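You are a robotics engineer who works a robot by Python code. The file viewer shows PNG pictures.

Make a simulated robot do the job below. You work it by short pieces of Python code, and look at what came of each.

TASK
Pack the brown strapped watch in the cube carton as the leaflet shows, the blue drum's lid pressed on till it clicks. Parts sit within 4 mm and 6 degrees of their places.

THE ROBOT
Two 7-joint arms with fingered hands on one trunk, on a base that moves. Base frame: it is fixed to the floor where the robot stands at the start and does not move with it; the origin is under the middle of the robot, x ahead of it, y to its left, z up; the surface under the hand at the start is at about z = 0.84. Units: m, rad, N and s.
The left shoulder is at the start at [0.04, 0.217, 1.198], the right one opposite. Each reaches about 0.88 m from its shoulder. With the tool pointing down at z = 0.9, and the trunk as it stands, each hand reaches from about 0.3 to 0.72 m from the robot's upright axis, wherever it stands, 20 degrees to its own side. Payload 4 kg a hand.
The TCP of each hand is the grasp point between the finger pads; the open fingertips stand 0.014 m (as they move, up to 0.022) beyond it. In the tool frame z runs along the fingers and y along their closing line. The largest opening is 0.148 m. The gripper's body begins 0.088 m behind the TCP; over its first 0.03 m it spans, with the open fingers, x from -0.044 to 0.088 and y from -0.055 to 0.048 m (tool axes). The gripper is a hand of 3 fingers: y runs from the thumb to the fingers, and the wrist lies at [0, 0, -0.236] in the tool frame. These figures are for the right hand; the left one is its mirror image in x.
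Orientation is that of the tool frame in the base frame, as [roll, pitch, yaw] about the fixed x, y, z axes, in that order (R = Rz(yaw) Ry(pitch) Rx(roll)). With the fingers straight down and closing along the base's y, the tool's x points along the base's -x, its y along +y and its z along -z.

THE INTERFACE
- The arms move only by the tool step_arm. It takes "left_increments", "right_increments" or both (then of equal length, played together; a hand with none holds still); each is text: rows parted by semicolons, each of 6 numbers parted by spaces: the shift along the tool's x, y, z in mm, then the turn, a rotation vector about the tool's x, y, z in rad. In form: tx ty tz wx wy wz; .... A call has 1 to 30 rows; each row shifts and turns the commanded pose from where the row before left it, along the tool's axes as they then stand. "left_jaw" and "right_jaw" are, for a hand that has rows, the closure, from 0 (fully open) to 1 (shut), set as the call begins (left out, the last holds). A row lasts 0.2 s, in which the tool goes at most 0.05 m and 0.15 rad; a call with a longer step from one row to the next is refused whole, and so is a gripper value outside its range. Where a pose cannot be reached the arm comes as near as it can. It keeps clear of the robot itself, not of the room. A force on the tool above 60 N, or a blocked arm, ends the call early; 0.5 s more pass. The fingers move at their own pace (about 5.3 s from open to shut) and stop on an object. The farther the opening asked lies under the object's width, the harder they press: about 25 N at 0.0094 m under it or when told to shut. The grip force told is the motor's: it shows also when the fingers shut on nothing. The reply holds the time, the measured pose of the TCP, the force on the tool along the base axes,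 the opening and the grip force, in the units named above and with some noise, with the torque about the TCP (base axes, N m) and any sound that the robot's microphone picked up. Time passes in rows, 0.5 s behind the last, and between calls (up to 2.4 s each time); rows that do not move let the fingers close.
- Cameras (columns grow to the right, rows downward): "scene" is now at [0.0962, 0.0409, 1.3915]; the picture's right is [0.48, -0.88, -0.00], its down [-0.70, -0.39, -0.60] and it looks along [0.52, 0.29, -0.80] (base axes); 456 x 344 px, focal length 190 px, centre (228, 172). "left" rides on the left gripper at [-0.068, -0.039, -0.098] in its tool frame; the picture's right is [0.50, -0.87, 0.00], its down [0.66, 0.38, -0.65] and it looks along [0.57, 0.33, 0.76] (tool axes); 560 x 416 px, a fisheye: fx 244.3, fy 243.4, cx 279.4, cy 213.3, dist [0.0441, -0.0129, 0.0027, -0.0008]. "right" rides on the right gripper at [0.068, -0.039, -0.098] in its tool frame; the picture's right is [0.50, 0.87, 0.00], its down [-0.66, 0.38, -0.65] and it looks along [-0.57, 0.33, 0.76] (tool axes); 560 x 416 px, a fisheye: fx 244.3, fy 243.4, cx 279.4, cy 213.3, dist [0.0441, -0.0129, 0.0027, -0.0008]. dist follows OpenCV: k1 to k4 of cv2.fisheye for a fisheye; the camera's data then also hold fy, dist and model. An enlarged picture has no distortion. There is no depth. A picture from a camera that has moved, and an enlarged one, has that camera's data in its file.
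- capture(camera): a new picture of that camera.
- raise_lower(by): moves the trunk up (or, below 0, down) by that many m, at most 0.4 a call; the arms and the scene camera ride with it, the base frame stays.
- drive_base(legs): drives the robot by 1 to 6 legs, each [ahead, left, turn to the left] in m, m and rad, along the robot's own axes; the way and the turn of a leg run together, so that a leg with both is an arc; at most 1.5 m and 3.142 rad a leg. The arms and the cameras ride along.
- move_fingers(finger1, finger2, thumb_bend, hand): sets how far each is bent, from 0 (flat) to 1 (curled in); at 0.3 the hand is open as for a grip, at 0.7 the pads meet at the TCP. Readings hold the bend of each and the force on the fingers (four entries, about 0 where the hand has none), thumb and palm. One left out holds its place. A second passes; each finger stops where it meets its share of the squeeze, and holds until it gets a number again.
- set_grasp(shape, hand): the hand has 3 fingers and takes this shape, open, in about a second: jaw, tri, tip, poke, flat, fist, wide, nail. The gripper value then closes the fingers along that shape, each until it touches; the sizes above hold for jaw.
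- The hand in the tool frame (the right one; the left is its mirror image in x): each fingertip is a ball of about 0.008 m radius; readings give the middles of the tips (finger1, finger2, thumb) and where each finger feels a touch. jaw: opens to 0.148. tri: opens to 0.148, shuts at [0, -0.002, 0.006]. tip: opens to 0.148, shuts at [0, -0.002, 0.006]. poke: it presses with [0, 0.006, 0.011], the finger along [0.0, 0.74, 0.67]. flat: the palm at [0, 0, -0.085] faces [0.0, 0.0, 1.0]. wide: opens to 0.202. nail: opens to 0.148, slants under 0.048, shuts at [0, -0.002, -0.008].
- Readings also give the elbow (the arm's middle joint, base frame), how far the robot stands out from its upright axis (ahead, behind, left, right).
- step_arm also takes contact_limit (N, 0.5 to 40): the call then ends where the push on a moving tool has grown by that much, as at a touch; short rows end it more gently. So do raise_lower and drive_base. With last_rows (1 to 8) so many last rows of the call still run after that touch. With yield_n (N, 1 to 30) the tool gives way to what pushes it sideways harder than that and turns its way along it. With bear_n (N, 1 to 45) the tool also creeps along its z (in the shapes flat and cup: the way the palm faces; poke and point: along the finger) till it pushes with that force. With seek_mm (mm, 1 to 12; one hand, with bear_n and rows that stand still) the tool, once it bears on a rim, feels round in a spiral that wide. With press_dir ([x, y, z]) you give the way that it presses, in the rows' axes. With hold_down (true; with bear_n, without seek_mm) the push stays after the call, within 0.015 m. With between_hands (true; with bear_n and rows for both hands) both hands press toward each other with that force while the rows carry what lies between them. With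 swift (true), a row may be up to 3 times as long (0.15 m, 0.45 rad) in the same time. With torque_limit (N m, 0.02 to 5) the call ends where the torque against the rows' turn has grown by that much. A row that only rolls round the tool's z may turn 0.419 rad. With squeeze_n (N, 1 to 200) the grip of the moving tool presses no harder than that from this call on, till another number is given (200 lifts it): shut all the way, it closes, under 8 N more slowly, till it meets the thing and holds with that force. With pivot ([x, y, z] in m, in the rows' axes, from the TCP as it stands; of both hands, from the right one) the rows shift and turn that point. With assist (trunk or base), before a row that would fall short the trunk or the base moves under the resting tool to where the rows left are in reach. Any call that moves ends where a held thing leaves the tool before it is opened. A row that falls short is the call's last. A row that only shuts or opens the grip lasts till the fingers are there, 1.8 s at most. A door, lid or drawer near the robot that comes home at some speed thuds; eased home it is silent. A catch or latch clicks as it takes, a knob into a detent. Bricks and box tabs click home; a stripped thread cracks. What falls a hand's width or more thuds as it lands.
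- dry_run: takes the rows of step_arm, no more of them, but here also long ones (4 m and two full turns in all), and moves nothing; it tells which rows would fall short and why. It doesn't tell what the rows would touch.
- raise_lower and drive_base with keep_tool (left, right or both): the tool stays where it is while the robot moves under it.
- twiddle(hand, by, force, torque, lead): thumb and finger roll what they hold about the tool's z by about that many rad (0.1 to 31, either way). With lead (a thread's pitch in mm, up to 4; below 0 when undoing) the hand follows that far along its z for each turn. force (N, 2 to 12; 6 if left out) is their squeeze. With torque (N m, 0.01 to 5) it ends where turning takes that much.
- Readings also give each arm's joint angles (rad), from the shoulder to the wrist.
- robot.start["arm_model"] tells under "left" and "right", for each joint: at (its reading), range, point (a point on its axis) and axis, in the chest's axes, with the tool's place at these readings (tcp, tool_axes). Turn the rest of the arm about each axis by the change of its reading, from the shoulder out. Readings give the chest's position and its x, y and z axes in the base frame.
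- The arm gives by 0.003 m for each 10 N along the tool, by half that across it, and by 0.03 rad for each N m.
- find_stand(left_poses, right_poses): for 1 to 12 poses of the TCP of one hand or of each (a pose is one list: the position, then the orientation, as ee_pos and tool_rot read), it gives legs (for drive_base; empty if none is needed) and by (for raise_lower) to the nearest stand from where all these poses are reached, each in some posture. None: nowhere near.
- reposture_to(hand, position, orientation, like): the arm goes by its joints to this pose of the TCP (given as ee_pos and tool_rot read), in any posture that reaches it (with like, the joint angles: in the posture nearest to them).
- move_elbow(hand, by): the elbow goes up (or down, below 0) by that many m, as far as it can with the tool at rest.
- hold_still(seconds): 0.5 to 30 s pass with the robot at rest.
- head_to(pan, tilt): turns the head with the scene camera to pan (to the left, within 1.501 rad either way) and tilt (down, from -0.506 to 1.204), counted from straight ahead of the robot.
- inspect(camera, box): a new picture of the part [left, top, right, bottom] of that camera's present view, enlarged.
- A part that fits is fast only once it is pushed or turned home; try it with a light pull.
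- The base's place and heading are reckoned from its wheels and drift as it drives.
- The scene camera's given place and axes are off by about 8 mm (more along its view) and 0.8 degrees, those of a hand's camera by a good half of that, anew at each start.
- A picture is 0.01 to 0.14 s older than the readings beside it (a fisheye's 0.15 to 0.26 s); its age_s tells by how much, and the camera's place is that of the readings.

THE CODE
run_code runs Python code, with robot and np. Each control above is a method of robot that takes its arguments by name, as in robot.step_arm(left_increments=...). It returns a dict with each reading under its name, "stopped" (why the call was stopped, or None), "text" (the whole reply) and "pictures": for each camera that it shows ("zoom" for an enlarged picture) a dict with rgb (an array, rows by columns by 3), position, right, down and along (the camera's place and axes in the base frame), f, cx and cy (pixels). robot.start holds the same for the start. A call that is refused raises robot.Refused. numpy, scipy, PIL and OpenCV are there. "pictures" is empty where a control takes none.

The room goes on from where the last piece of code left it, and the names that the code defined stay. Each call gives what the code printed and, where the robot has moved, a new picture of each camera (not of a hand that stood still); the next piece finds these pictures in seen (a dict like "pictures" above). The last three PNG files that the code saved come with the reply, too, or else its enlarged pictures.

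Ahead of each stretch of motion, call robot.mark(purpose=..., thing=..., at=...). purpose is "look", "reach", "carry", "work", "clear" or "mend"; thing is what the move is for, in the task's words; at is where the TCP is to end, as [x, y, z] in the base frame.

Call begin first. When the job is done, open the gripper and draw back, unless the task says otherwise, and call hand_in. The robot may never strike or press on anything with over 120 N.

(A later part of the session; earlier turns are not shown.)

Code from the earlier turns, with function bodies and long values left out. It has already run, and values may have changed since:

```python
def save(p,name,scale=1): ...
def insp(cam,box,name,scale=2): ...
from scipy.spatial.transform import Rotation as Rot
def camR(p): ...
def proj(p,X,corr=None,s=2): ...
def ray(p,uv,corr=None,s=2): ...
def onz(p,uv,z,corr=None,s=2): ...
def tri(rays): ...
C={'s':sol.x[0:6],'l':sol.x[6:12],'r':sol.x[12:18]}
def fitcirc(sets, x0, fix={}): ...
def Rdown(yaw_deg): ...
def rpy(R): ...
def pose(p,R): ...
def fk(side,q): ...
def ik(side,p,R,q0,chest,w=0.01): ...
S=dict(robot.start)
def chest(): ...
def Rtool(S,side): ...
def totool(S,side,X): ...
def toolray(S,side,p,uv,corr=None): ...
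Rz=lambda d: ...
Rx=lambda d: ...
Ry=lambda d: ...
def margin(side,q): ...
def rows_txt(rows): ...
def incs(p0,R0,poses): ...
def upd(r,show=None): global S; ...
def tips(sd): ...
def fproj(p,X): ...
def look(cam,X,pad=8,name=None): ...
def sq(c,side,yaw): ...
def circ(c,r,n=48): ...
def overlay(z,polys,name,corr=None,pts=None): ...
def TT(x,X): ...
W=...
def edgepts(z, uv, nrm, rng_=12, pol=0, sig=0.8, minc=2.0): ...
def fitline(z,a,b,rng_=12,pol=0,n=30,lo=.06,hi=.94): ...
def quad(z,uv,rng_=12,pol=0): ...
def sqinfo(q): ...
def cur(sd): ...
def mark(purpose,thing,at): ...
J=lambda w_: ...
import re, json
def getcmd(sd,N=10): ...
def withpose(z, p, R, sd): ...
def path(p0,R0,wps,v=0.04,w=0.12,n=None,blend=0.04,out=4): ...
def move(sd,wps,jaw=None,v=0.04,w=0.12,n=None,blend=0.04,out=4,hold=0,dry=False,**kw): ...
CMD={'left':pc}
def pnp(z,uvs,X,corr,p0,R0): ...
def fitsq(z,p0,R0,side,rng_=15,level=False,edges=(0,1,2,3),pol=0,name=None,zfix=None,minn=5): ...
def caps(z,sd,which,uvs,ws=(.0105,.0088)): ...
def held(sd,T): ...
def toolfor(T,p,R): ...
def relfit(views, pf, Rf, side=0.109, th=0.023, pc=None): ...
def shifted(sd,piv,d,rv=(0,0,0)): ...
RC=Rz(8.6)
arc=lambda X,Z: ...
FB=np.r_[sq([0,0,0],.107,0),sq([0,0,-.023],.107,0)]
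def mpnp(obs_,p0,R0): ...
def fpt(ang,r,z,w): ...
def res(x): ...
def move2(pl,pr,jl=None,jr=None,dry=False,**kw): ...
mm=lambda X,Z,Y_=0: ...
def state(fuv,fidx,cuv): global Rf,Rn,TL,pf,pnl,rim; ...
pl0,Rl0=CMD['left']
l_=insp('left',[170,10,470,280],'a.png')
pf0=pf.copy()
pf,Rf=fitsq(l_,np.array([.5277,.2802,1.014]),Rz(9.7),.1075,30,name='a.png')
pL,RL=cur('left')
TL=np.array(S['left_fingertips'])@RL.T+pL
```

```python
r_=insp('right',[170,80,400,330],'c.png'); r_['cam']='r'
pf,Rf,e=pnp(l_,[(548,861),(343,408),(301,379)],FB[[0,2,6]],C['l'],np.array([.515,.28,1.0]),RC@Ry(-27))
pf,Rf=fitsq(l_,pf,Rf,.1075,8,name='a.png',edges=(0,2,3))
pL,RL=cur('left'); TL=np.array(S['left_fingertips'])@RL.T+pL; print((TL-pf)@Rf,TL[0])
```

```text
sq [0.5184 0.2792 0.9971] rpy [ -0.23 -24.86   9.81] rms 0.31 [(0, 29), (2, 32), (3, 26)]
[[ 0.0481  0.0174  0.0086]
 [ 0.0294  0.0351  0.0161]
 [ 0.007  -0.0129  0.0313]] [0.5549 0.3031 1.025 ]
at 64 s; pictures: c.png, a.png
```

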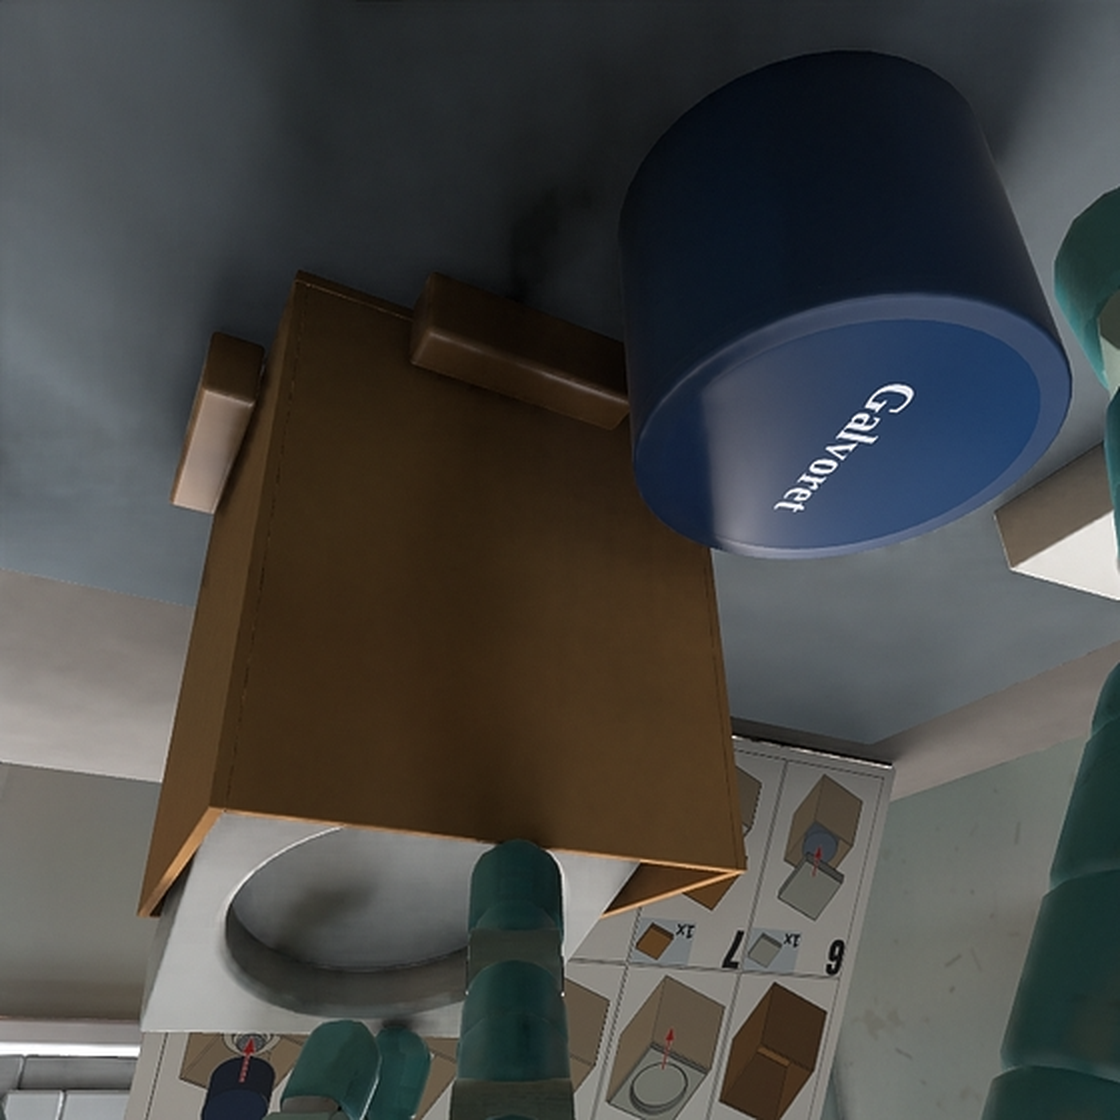

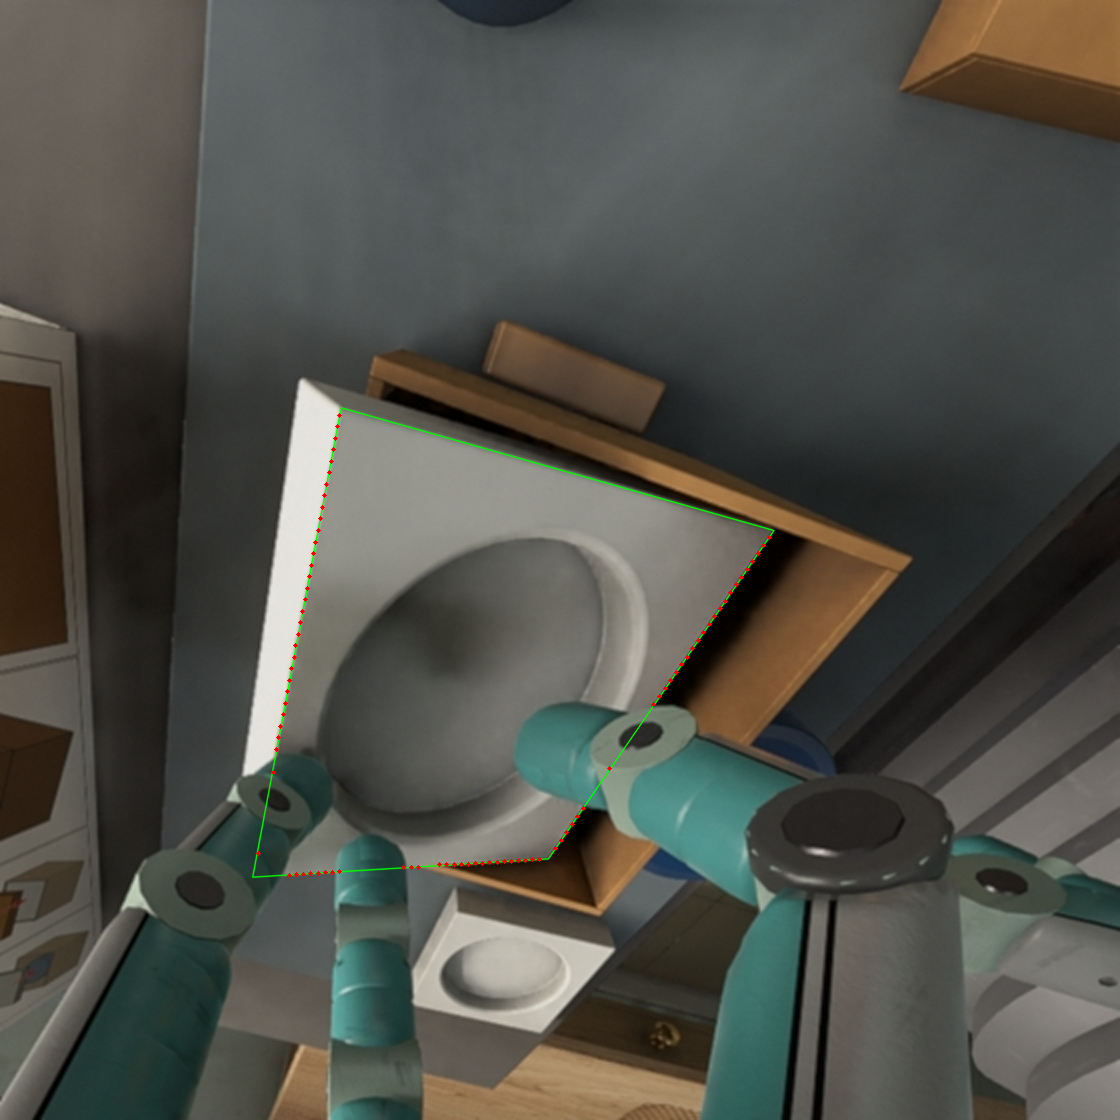

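```python
def play(sd,ps,resume=3,**kw):
    if CMD.get(sd) is None: CMD[sd]=getcmd(sd)
    while True:
        r=upd(robot.step_arm(**{sd+'_increments':rows_txt(incs(*CMD[sd],ps))},**kw),sd)
        st=r.get('stopped')
        if not st: CMD[sd]=None if 'bear_n' in kw else ps[-1]; break
        CMD[sd]=cur(sd) if 'now the measured' in st else None
        if 'held thing' in st and resume>0:
            k=int(re.search(r'row (\d+)',st).group(1)); ps=ps[max(0,min(k-1,len(ps)-1)):]; resume-=1
        else: break
    print('   meas-target',cur(sd)[0]-ps[-1][0]); return r
t1=np.array(S['left_fingertips'][0]); T0=TL[0].copy(); Rl0=CMD['left'][1]
dirn=RC@[-.96,.29,0]; ax=np.cross([0,0,1],dirn)
ps=[]
for u in np.linspace(0,1,13)[1:]:
    k=min(1,u/.8); R=Rot.from_rotvec(ax*np.radians(7)*k).as_matrix()@Rz(20*k)@Rl0
    T=T0+mm(13*u,np.interp(u,[0,.15,1],[0,-1.6,-2.6])); ps.append((T-R@t1,R))
print((np.array(S['left_fingertips'])@ps[-1][1].T+ps[-1][0]-T0)@RC)
mark('mend','bottom foam insert',ps[-1][0])
r=play('left',ps,contact_limit=12); tips('left')
l_=insp('left',[170,10,470,280],'a.png'); l_['cam']='l'
pf,Rf=fitsq(l_,np.array([.5255,.2802,1.014]),Rz(9.7),.1075,30,name='a.png')
pL,RL=cur('left'); TL=np.array(S['left_fingertips'])@RL.T+pL; print((TL-pf)@Rf)
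s_=look('scene',np.r_[sq(pf,.11,8.6),sq(W['carton'],.12,8.6)],3,'b.png')
```

```text
[[ 0.013  -0.     -0.0026]
 [-0.0118  0.0092 -0.007 ]
 [-0.02   -0.045  -0.0015]]
left_touch : [[-0.0171, 0.0089, 0.0231], None, None]
right_touch : [None, [-0.0688, 0.0402, 0.0127], None]
left joints allow a turn about the tool's z of : [1.571, -4.712]
t=67.6 left pos [0.5531, 0.2961, 1.0323] yaw -14.58 z [ 0.16   0.091 -0.983] F [-0.5, 0.3, 0.3] M [-0.03, -0.01, -0.01] w 0.0421 grip 0.1 ff [0.5, 0.0, 0.0, 0.0, 0.0, 0.1]
   meas-target [ 0.0012 -0.001  -0.0015]
left fingers bend [0.61, 0.6, 0.42] r [0.0173 0.0173 0.0436] z [0.0141 0.0151 0.0048]
sq [0.5268 0.2812 1.0173] rpy [ 0.35  2.43 10.15] rms 0.57 [(0, 28), (1, 30), (2, 32), (3, 20)]
[[ 0.0469  0.0162  0.0062]
 [ 0.021   0.0249 -0.0001]
 [ 0.0112 -0.029   0.0053]]
at 68 s; pictures: scene, left, a.png, b.png
```

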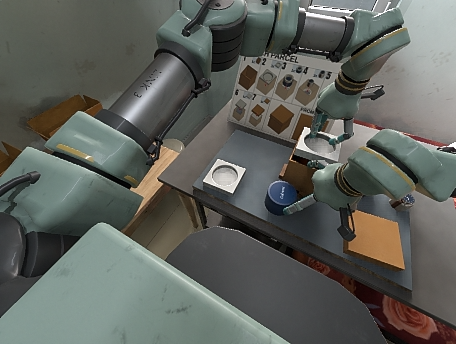

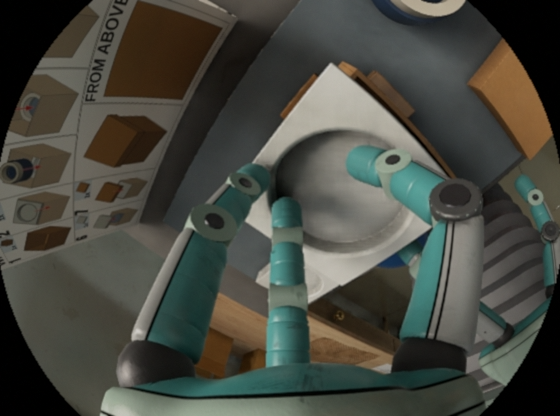

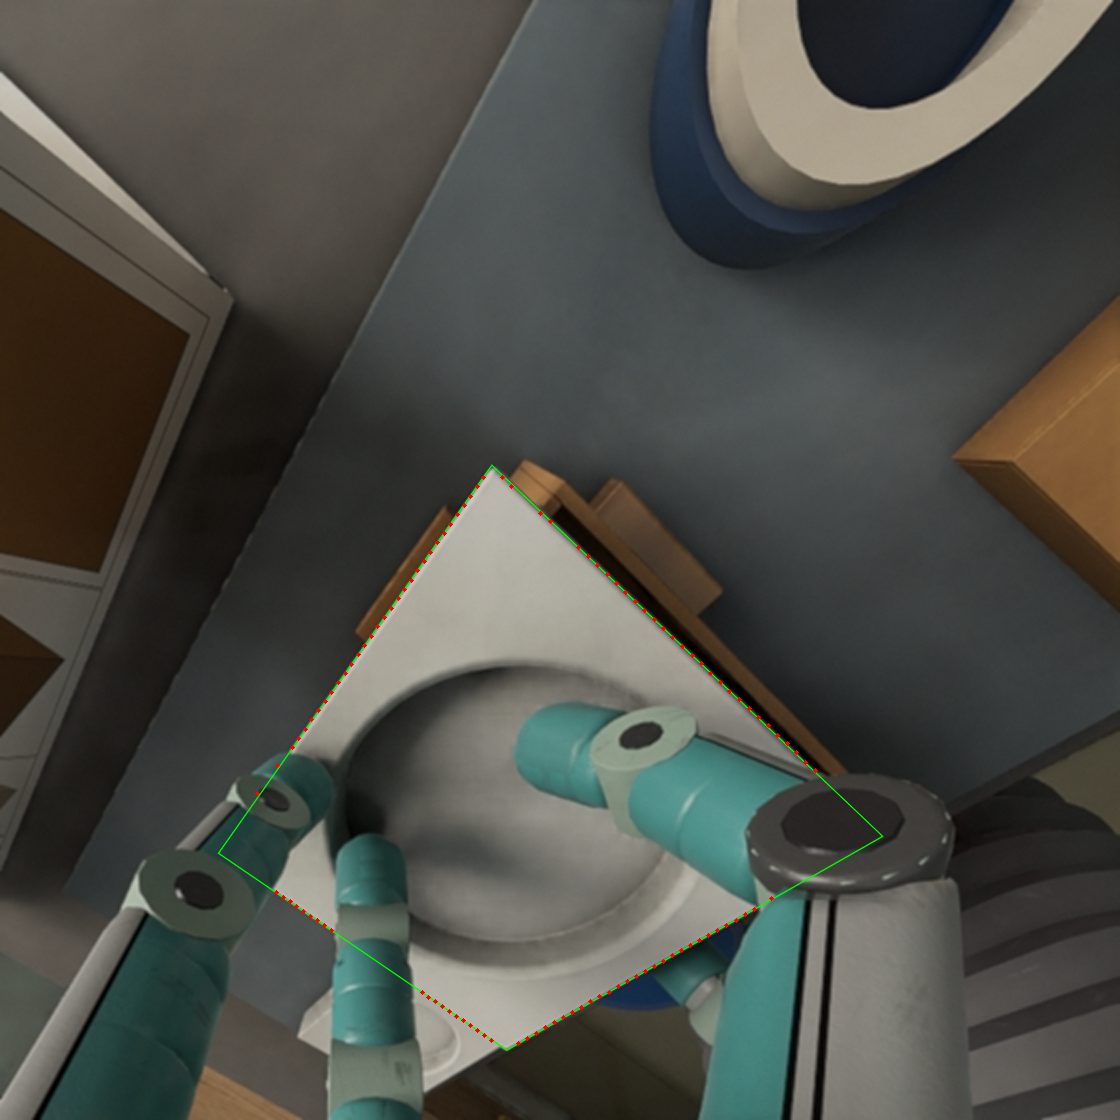

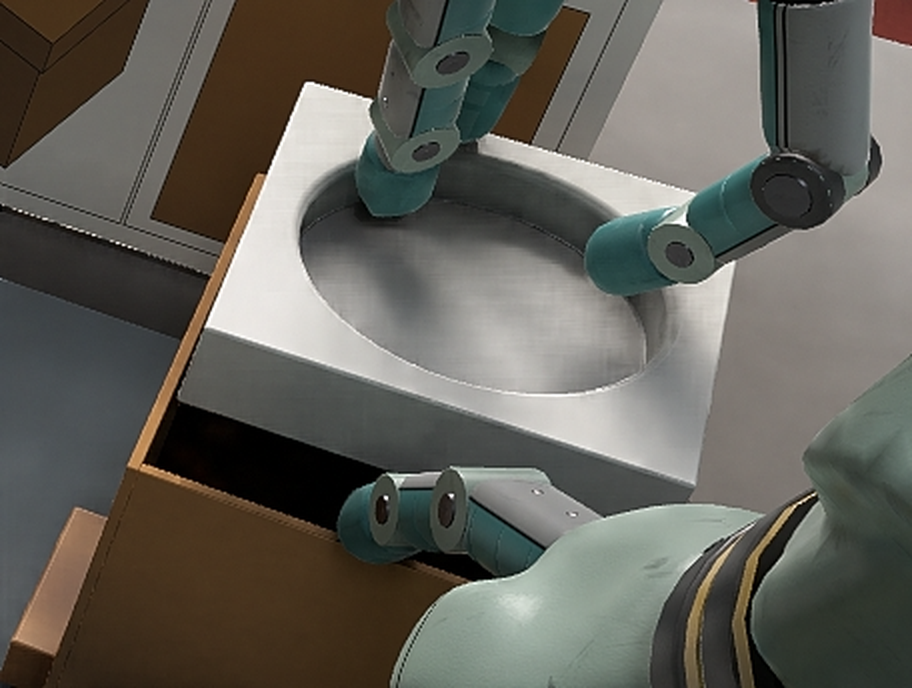

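```python
pl0,Rl0=CMD['left']; pl0=pl0-[0,0,.0008]
ps=path(*CMD['left'],[(pl0+mm(16,0,25),Rl0)],v=.004,out=2)
mark('mend','bottom foam insert',ps[-1][0])
r=play('left',ps,contact_limit=10); tips('left')
l_=insp('left',[170,10,470,280],'a.png'); l_['cam']='l'
pf,Rf=fitsq(l_,pf+mm(14,0,23),Rf,.1075,35,name='a.png')
pL,RL=cur('left'); TL=np.array(S['left_fingertips'])@RL.T+pL; print((TL-pf)@Rf)
s_=look('scene',np.r_[sq(pf,.11,8.6),sq(W['carton'],.12,8.6)],3,'b.png')
```

```text
right_touch : [None, [-0.0686, 0.0399, 0.0119], None]
left joints allow a turn about the tool's z of : [1.571, -4.887]
t=70.0 left pos [0.5654, 0.3246, 1.0322] yaw -14.58 z [ 0.16   0.091 -0.983] F [-0.2, -1.2, 0.4] M [-0.01, 0.01, 0.0] w 0.0418 grip 0.4 ff [0.0, 0.0, 0.0, 0.1, 0.0, 0.0]
   meas-target [ 0.0014  0.0004 -0.0008]
left fingers bend [0.61, 0.6, 0.42] r [0.0173 0.0165 0.0436] z [0.0141 0.0152 0.0048]
sq [0.5357 0.3073 1.0169] rpy [-0.51  4.08  5.27] rms 0.45 [(0, 24), (1, 30), (2, 32), (3, 23)]
[[ 0.0487  0.0222  0.0083]
 [ 0.0225  0.0278  0.0012]
 [ 0.0169 -0.0258  0.0059]]
at 70 s; pictures: scene, left, a.png, b.png
```

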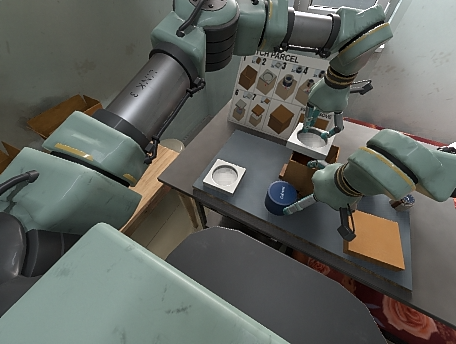

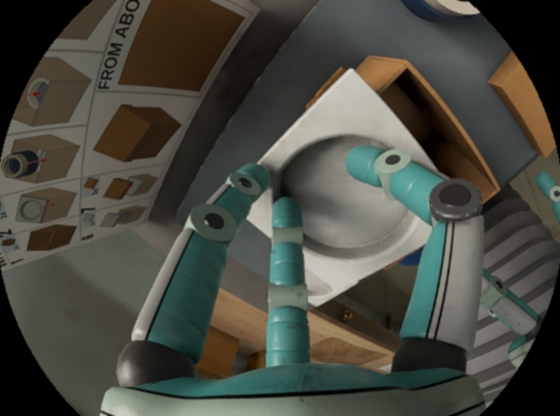

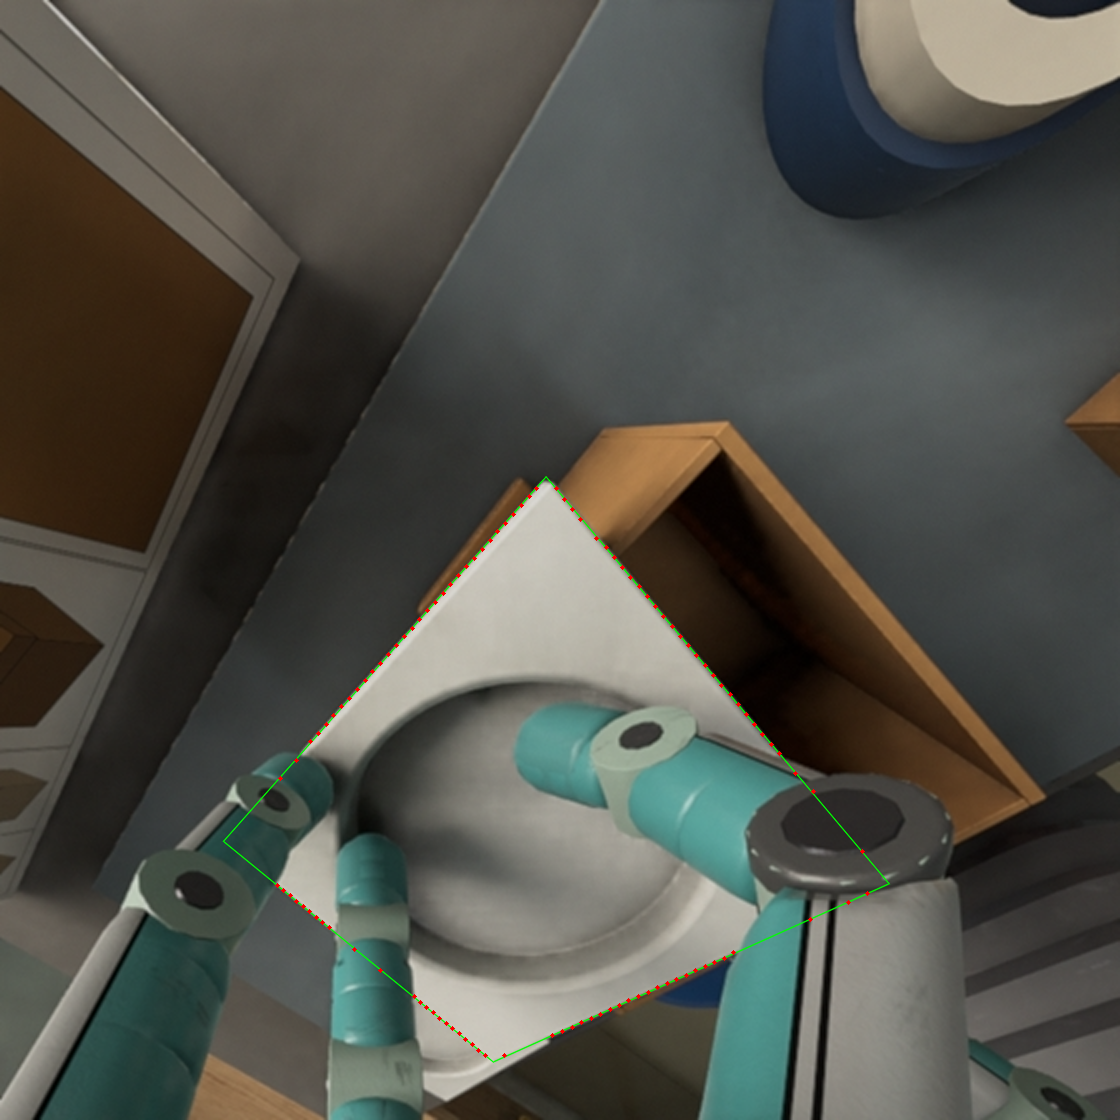

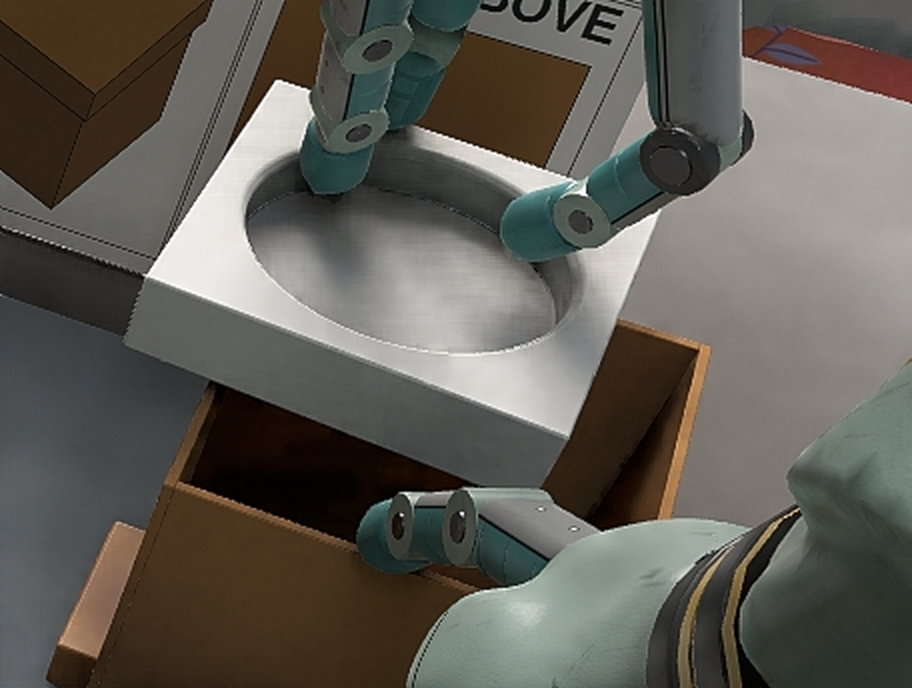

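```python
pfl=np.array([.5341,.3071,1.0143]); RA=Rdown(5.3-45)@Rx(-8.5); cA=np.array([-.0025,-.0175,.011])
pl0,Rl0=CMD['left']
w1=(pl0+mm(-3,4,-1),Rl0); w2=(pfl+[0,0,.009]-RA@cA,RA); w3=(pfl+[0,0,-.003]-RA@cA,RA)
pl=path(pl0,Rl0,[w1,w2,w3],v=.004,w=.06,blend=.004,out=3)
RB=Rdown(53.6)@Rx(-14); pr0,Rr0=CMD['right']
pr=path(pr0,Rr0,[(pr0+[-.005,-.005,.03],Rr0),([.42,.11,1.05],Rdown(25)),([.52,.03,1.05],RB)],v=.025,blend=.04)
mark('mend','bottom foam insert',w3[0])
r=move2(pl,pr); tips('left')
l_=insp('left',[170,10,470,280],'a.png'); l_['cam']='l'
pf,Rf=fitsq(l_,pfl,Rz(5.3),.1075,25,name='a.png')
pL,RL=cur('left'); TL=np.array(S['left_fingertips'])@RL.T+pL; print((TL-pf)@Rf)
```

```text
left joints allow a turn about the tool's z of : [1.047, -5.236]
right joints allow a turn about the tool's z of : [2.269, -3.84]
t=73.6 left pos [0.5428, 0.3196, 1.023] yaw -39.67 z [ 0.093  0.111 -0.989] F [0.1, -0.3, -1.2] M [-0.01, -0.01, -0.03] w 0.0418 grip 0.0 ff [0.0, 0.0, 0.0, 0.0, 0.0, 0.0]
t=73.6 right pos [0.5205, 0.0274, 1.0526] yaw 53.69 z [-0.189  0.147 -0.971] F [0.7, -0.1, -0.2] M [0.0, 0.01, 0.02] w 0.1477 grip 0.1 ff [0.1, 0.1, 0.0, 0.1, 0.0, 0.0]
   rows 15 [ 0.0006 -0.0012 -0.0018] [ 0.0005 -0.0026  0.0026]
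left fingers bend [0.61, 0.6, 0.42] r [0.0173 0.0165 0.0436] z [0.0141 0.0152 0.0048]
sq [0.5328 0.3061 1.0152] rpy [ 0.1  -0.37  4.74] rms 0.30 [(0, 23), (1, 40), (2, 36), (3, 25)]
[[ 0.0297  0.0136 -0.0046]
 [ 0.0072  0.0297 -0.0063]
 [-0.0186 -0.0178 -0.0031]]
at 74 s; pictures: scene, right, left, a.png
```

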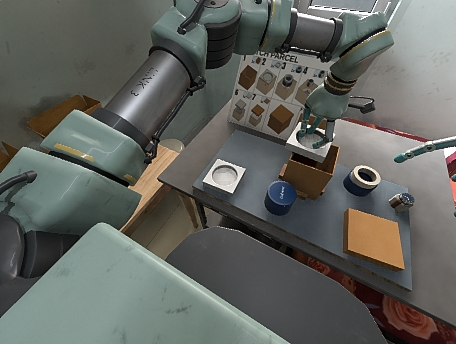

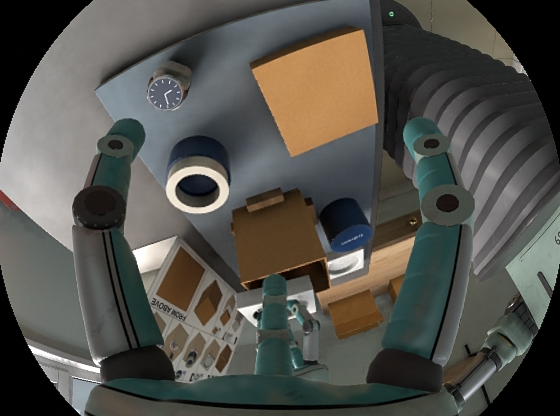

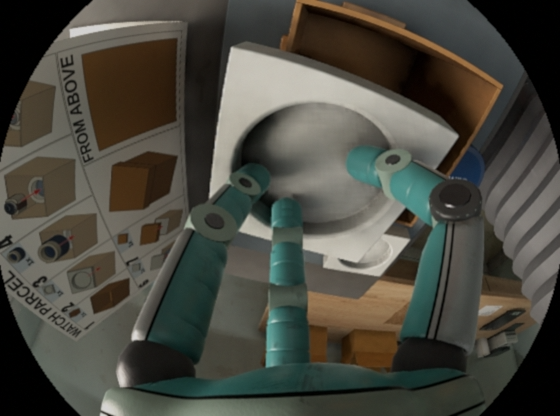

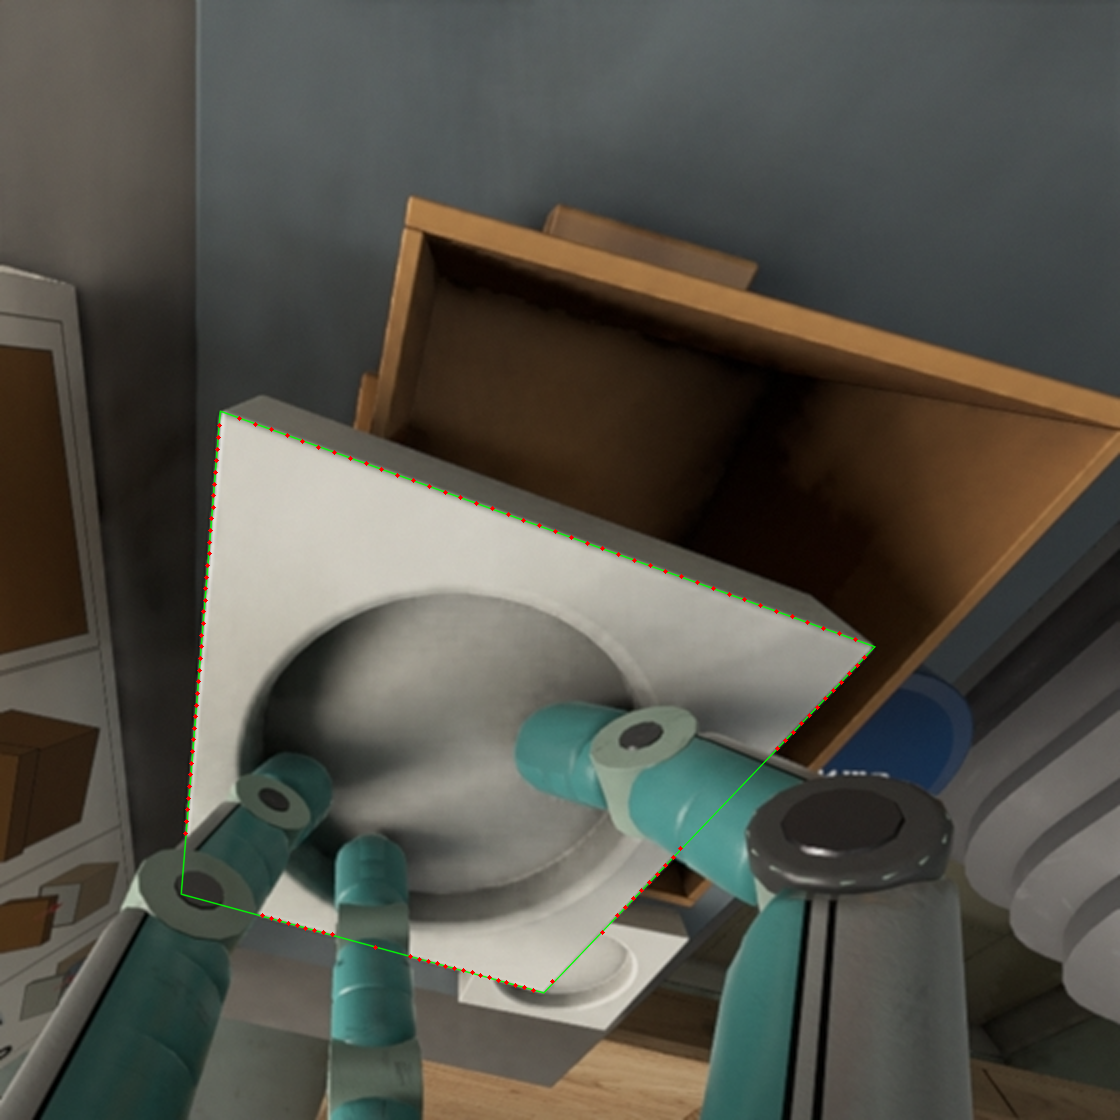

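```python
r=upd(robot.move_fingers(thumb_bend=0.445,hand='left'),'left'); tips('left')
r=upd(robot.move_fingers(thumb_bend=0.41,hand='left'),'left'); tips('left')
l_=insp('left',[195,0,510,270],'a.png'); l_['cam']='l'
pf,Rf=fitsq(l_,pf+mm(-3,0,-3),Rf,.1075,25,name='a.png')
pL,RL=cur('left'); TL=np.array(S['left_fingertips'])@RL.T+pL; print((TL-pf)@Rf)
pcl,Rcl=fitsq(l_,np.array([.5105,.279,.9915]),RC,.1107,10,pol=1,edges=(0,1,2),name='b.png')
s_=look('scene',np.r_[sq(pf,.11,8.6),sq(W['carton'],.12,8.6)],3,'c.png')
```

```text
left_mean force : [0.24, -0.05, 0.15]
right_mean force : [-0.18, -0.05, 0.05]
t=74.9 left pos [0.5428, 0.3195, 1.0232] yaw -39.67 z [ 0.093  0.111 -0.989] F [-0.2, 0.2, -0.3] M [0.04, 0.02, -0.01] w 0.0514 grip 0.1 ff [0.0, 0.0, 0.0, 0.0, 0.0, 0.0]
left fingers bend [0.61, 0.6, 0.42] r [0.0173 0.0165 0.0528] z [0.0141 0.0152 0.005 ]
left_mean force : [0.17, 0.2, 1.23]
left_touch : [[-0.0154, 0.0119, 0.0158], [0.0171, 0.0114, 0.0164], [0.0004, -0.0703, 0.0018]]
right_mean force : [-0.01, -0.08, 0.27]
t=75.9 left pos [0.5429, 0.3196, 1.0233] yaw -39.61 z [ 0.092  0.108 -0.99 ] F [0.7, 0.3, 0.4] M [-0.02, 0.01, -0.04] w 0.0531 grip 7.5 ff [4.7, 3.0, 0.0, 0.0, 7.3, 0.0]
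left fingers bend [0.64, 0.63, 0.4] r [0.0115 0.0134 0.063 ] z [0.0129 0.0145 0.0051]
sq [0.5269 0.2992 1.0148] rpy [ 1.16 -1.21  6.26] rms 0.27 [(0, 25), (1, 39), (2, 36), (3, 27)]
[[ 0.0297  0.0147 -0.0046]
 [ 0.0122  0.031  -0.0064]
 [-0.0263 -0.0244 -0.0045]]
sq [0.5111 0.2773 0.9839] rpy [ 1.03 11.9   8.58] rms 0.45 [(0, 30), (1, 18), (2, 13)]
at 76 s; pictures: scene, left, a.png, b.png, c.png
```

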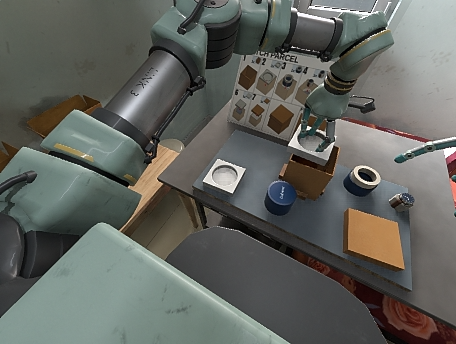

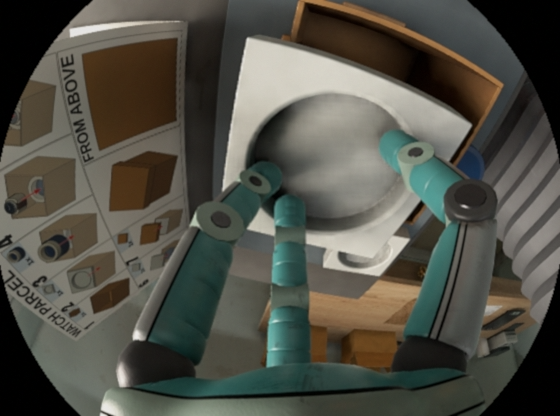

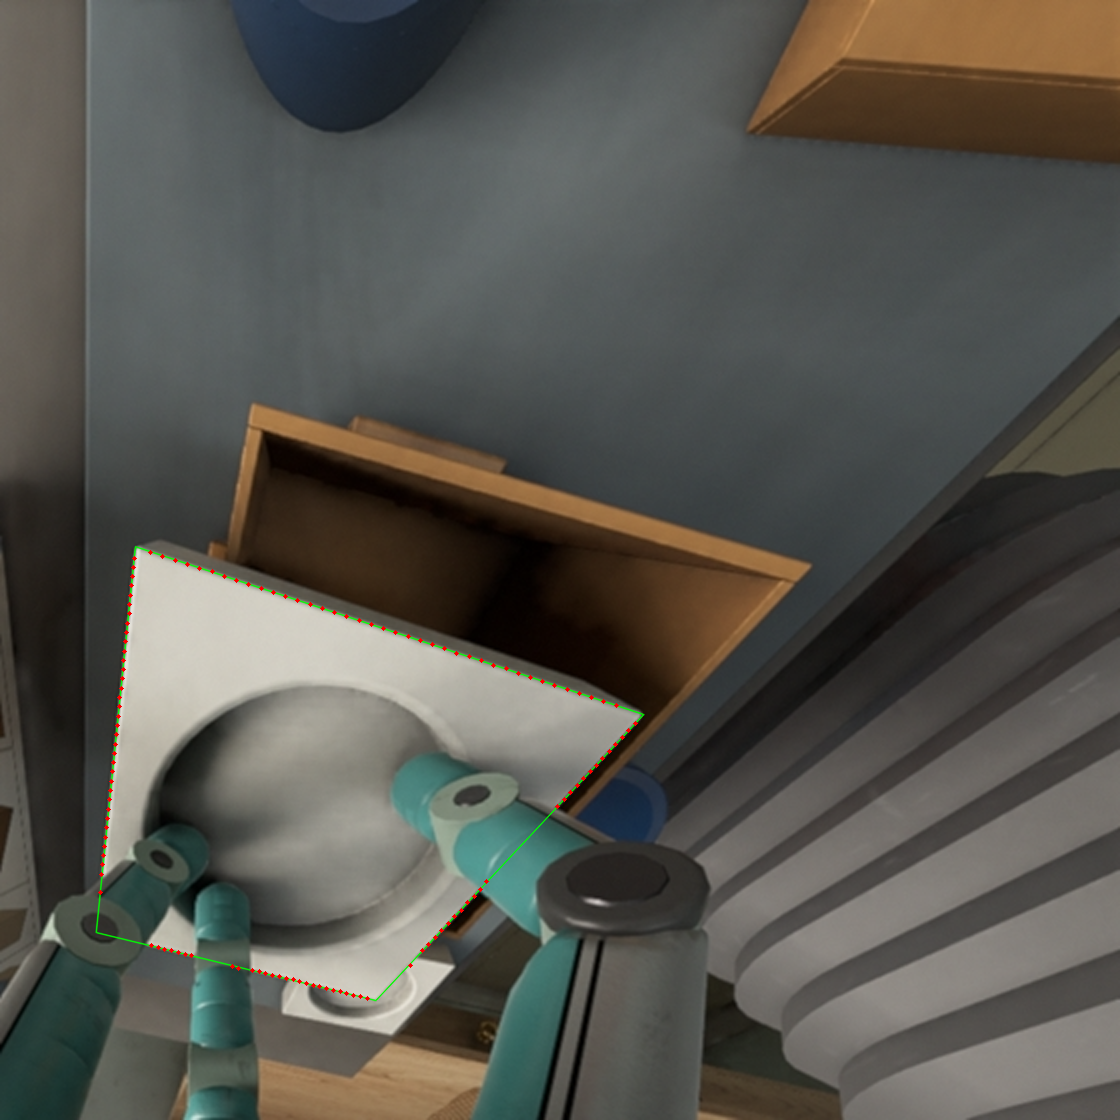

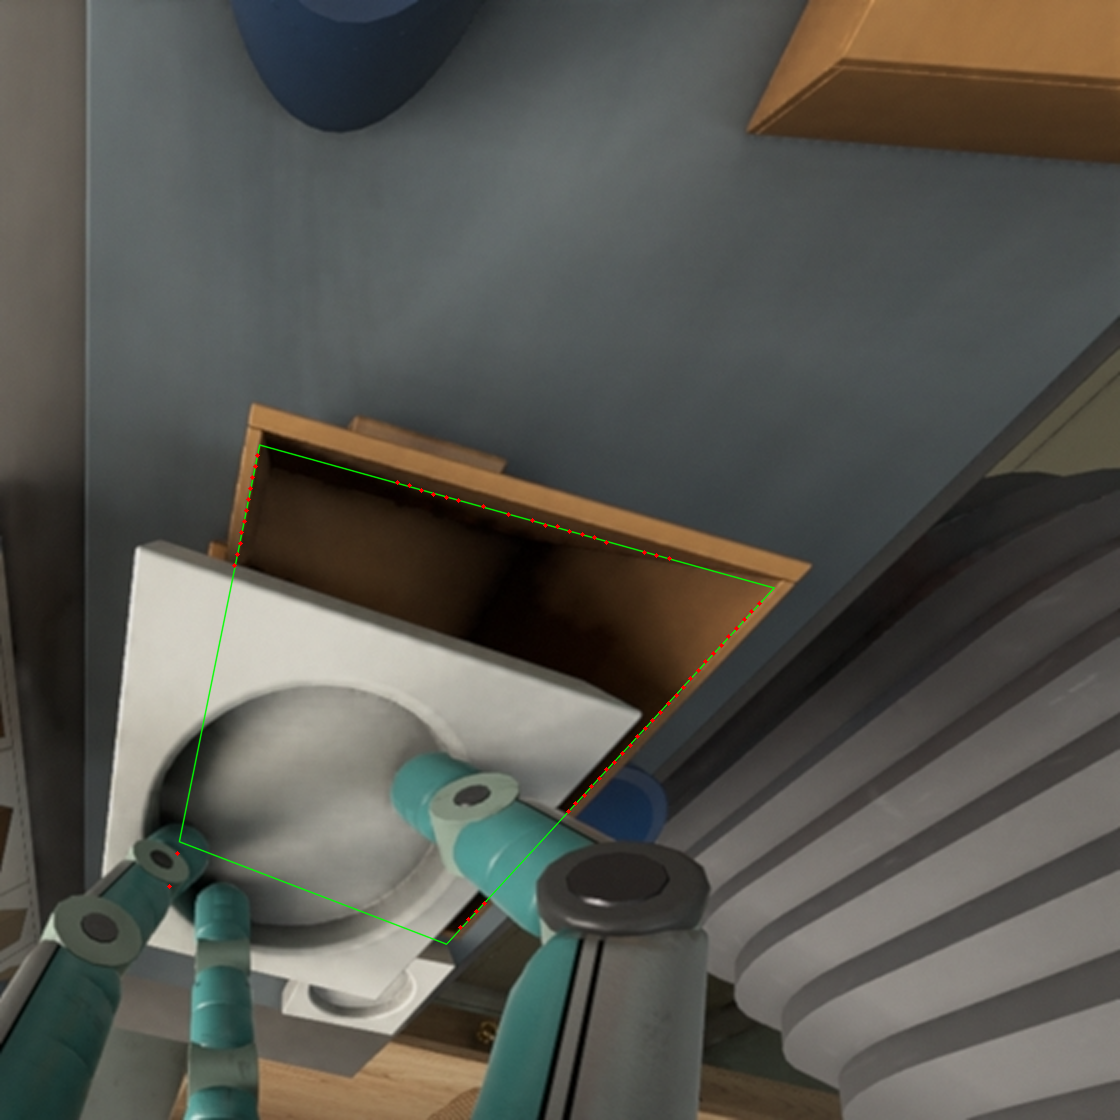

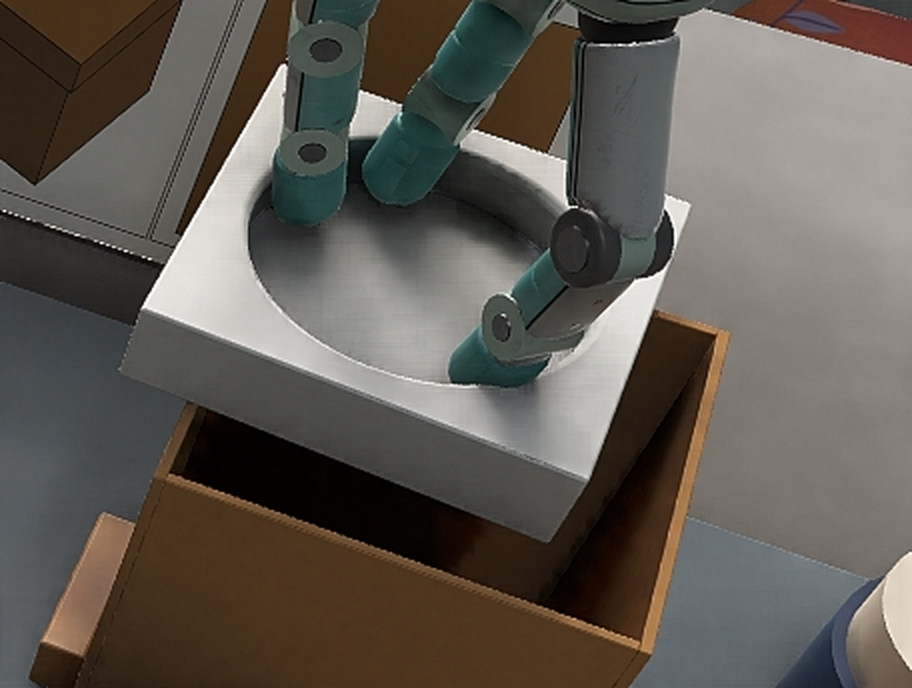

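```python
V=[(l_,{'oFR':(252,403),'oNR':(812,567),'iFR':(263,430),'iNR':(785,580),'tFR':(136,548),'tNR':(643,714),'tNL':(375,1000),'uFR':(161,541)}),
(s_,{'oNL':(155,474),'oNR':(655,654),'oFR':(730,332),'tFL':(282,64),'tNL':(141,304),'tNR':(587,479),'tFR':(690,205),'uNL':(121,368),'uNR':(549,542)})]
p1,R1,x=relfit(V,pf-[.005,.006,0],Rf,side=.1071)
FT=(totool(S,'left',pf),Rtool(S,'left').T@Rf)
W['cartonL']=pf-(p1-W['carton']); print(W['cartonL'])
dyaw=8.6-Rot.from_matrix(R1).as_euler('xyz',degrees=True)[2]; yawL=Rot.from_matrix(Rf).as_euler('xyz',degrees=True)[2]+dyaw; print(yawL)
Rt=Rz(yawL)@Ry(-2)@Rx(2)
g1=toolfor(FT,pf+[0,0,.005],Rz(7.5)@Ry(-1.5)@Rx(1.5)); g2=toolfor(FT,W['cartonL']+mm(-.8,25.5,-.8),Rt)
mark('carry','bottom foam insert',g2[0]-[0,0,.105])
r=move('left',[g1,g2],v=.006,blend=.003,out=4); tips('left')
l_=insp('left',[205,10,480,270],'a.png'); l_['cam']='l'
pf,Rf=fitsq(l_,*held('left',FT),.1075,15)
s_=look('scene',np.r_[sq(pf,.11,8.6),sq(W['carton'],.12,8.6)],3,'b.png'); r_=look('right',np.r_[sq(pf,.11,8.6),sq(W['carton'],.12,8.6)],3,'c.png')
```

```text
thing-carton [0.0187 0.0234 0.023 ] sd [0.0002 0.0002 0.0004] rpy [ 1.11 -0.24  5.92] size [0.1075 0.0226 0.111 ] rms 0.75 max 2.0
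[0.5082 0.2758 0.9918]
8.94558344826651
left_touch : [[-0.0148, 0.0109, 0.0161], [0.017, 0.0112, 0.0163], [-0.0014, -0.0714, 0.0014]]
left joints allow a turn about the tool's z of : [1.222, -5.061]
t=78.3 left pos [0.5219, 0.2949, 1.0261] yaw -37.12 z [ 0.094  0.127 -0.987] F [1.3, -0.1, -0.1] M [0.01, 0.03, -0.02] w 0.0531 grip 7.4 ff [4.7, 3.0, 0.1, 0.0, 7.2, 0.0]
   rows 10 meas-target [-0.0006 -0.001  -0.0002]
left fingers bend [0.64, 0.63, 0.42] r [0.0115 0.0134 0.063 ] z [0.0129 0.0145 0.0051]
sq [0.5085 0.2738 1.0165] rpy [ 1.05 -0.83  8.49] rms 0.37 [(0, 31), (1, 40), (2, 36), (3, 19)]
at 78 s; pictures: scene, left, a.png, b.png, c.png
```

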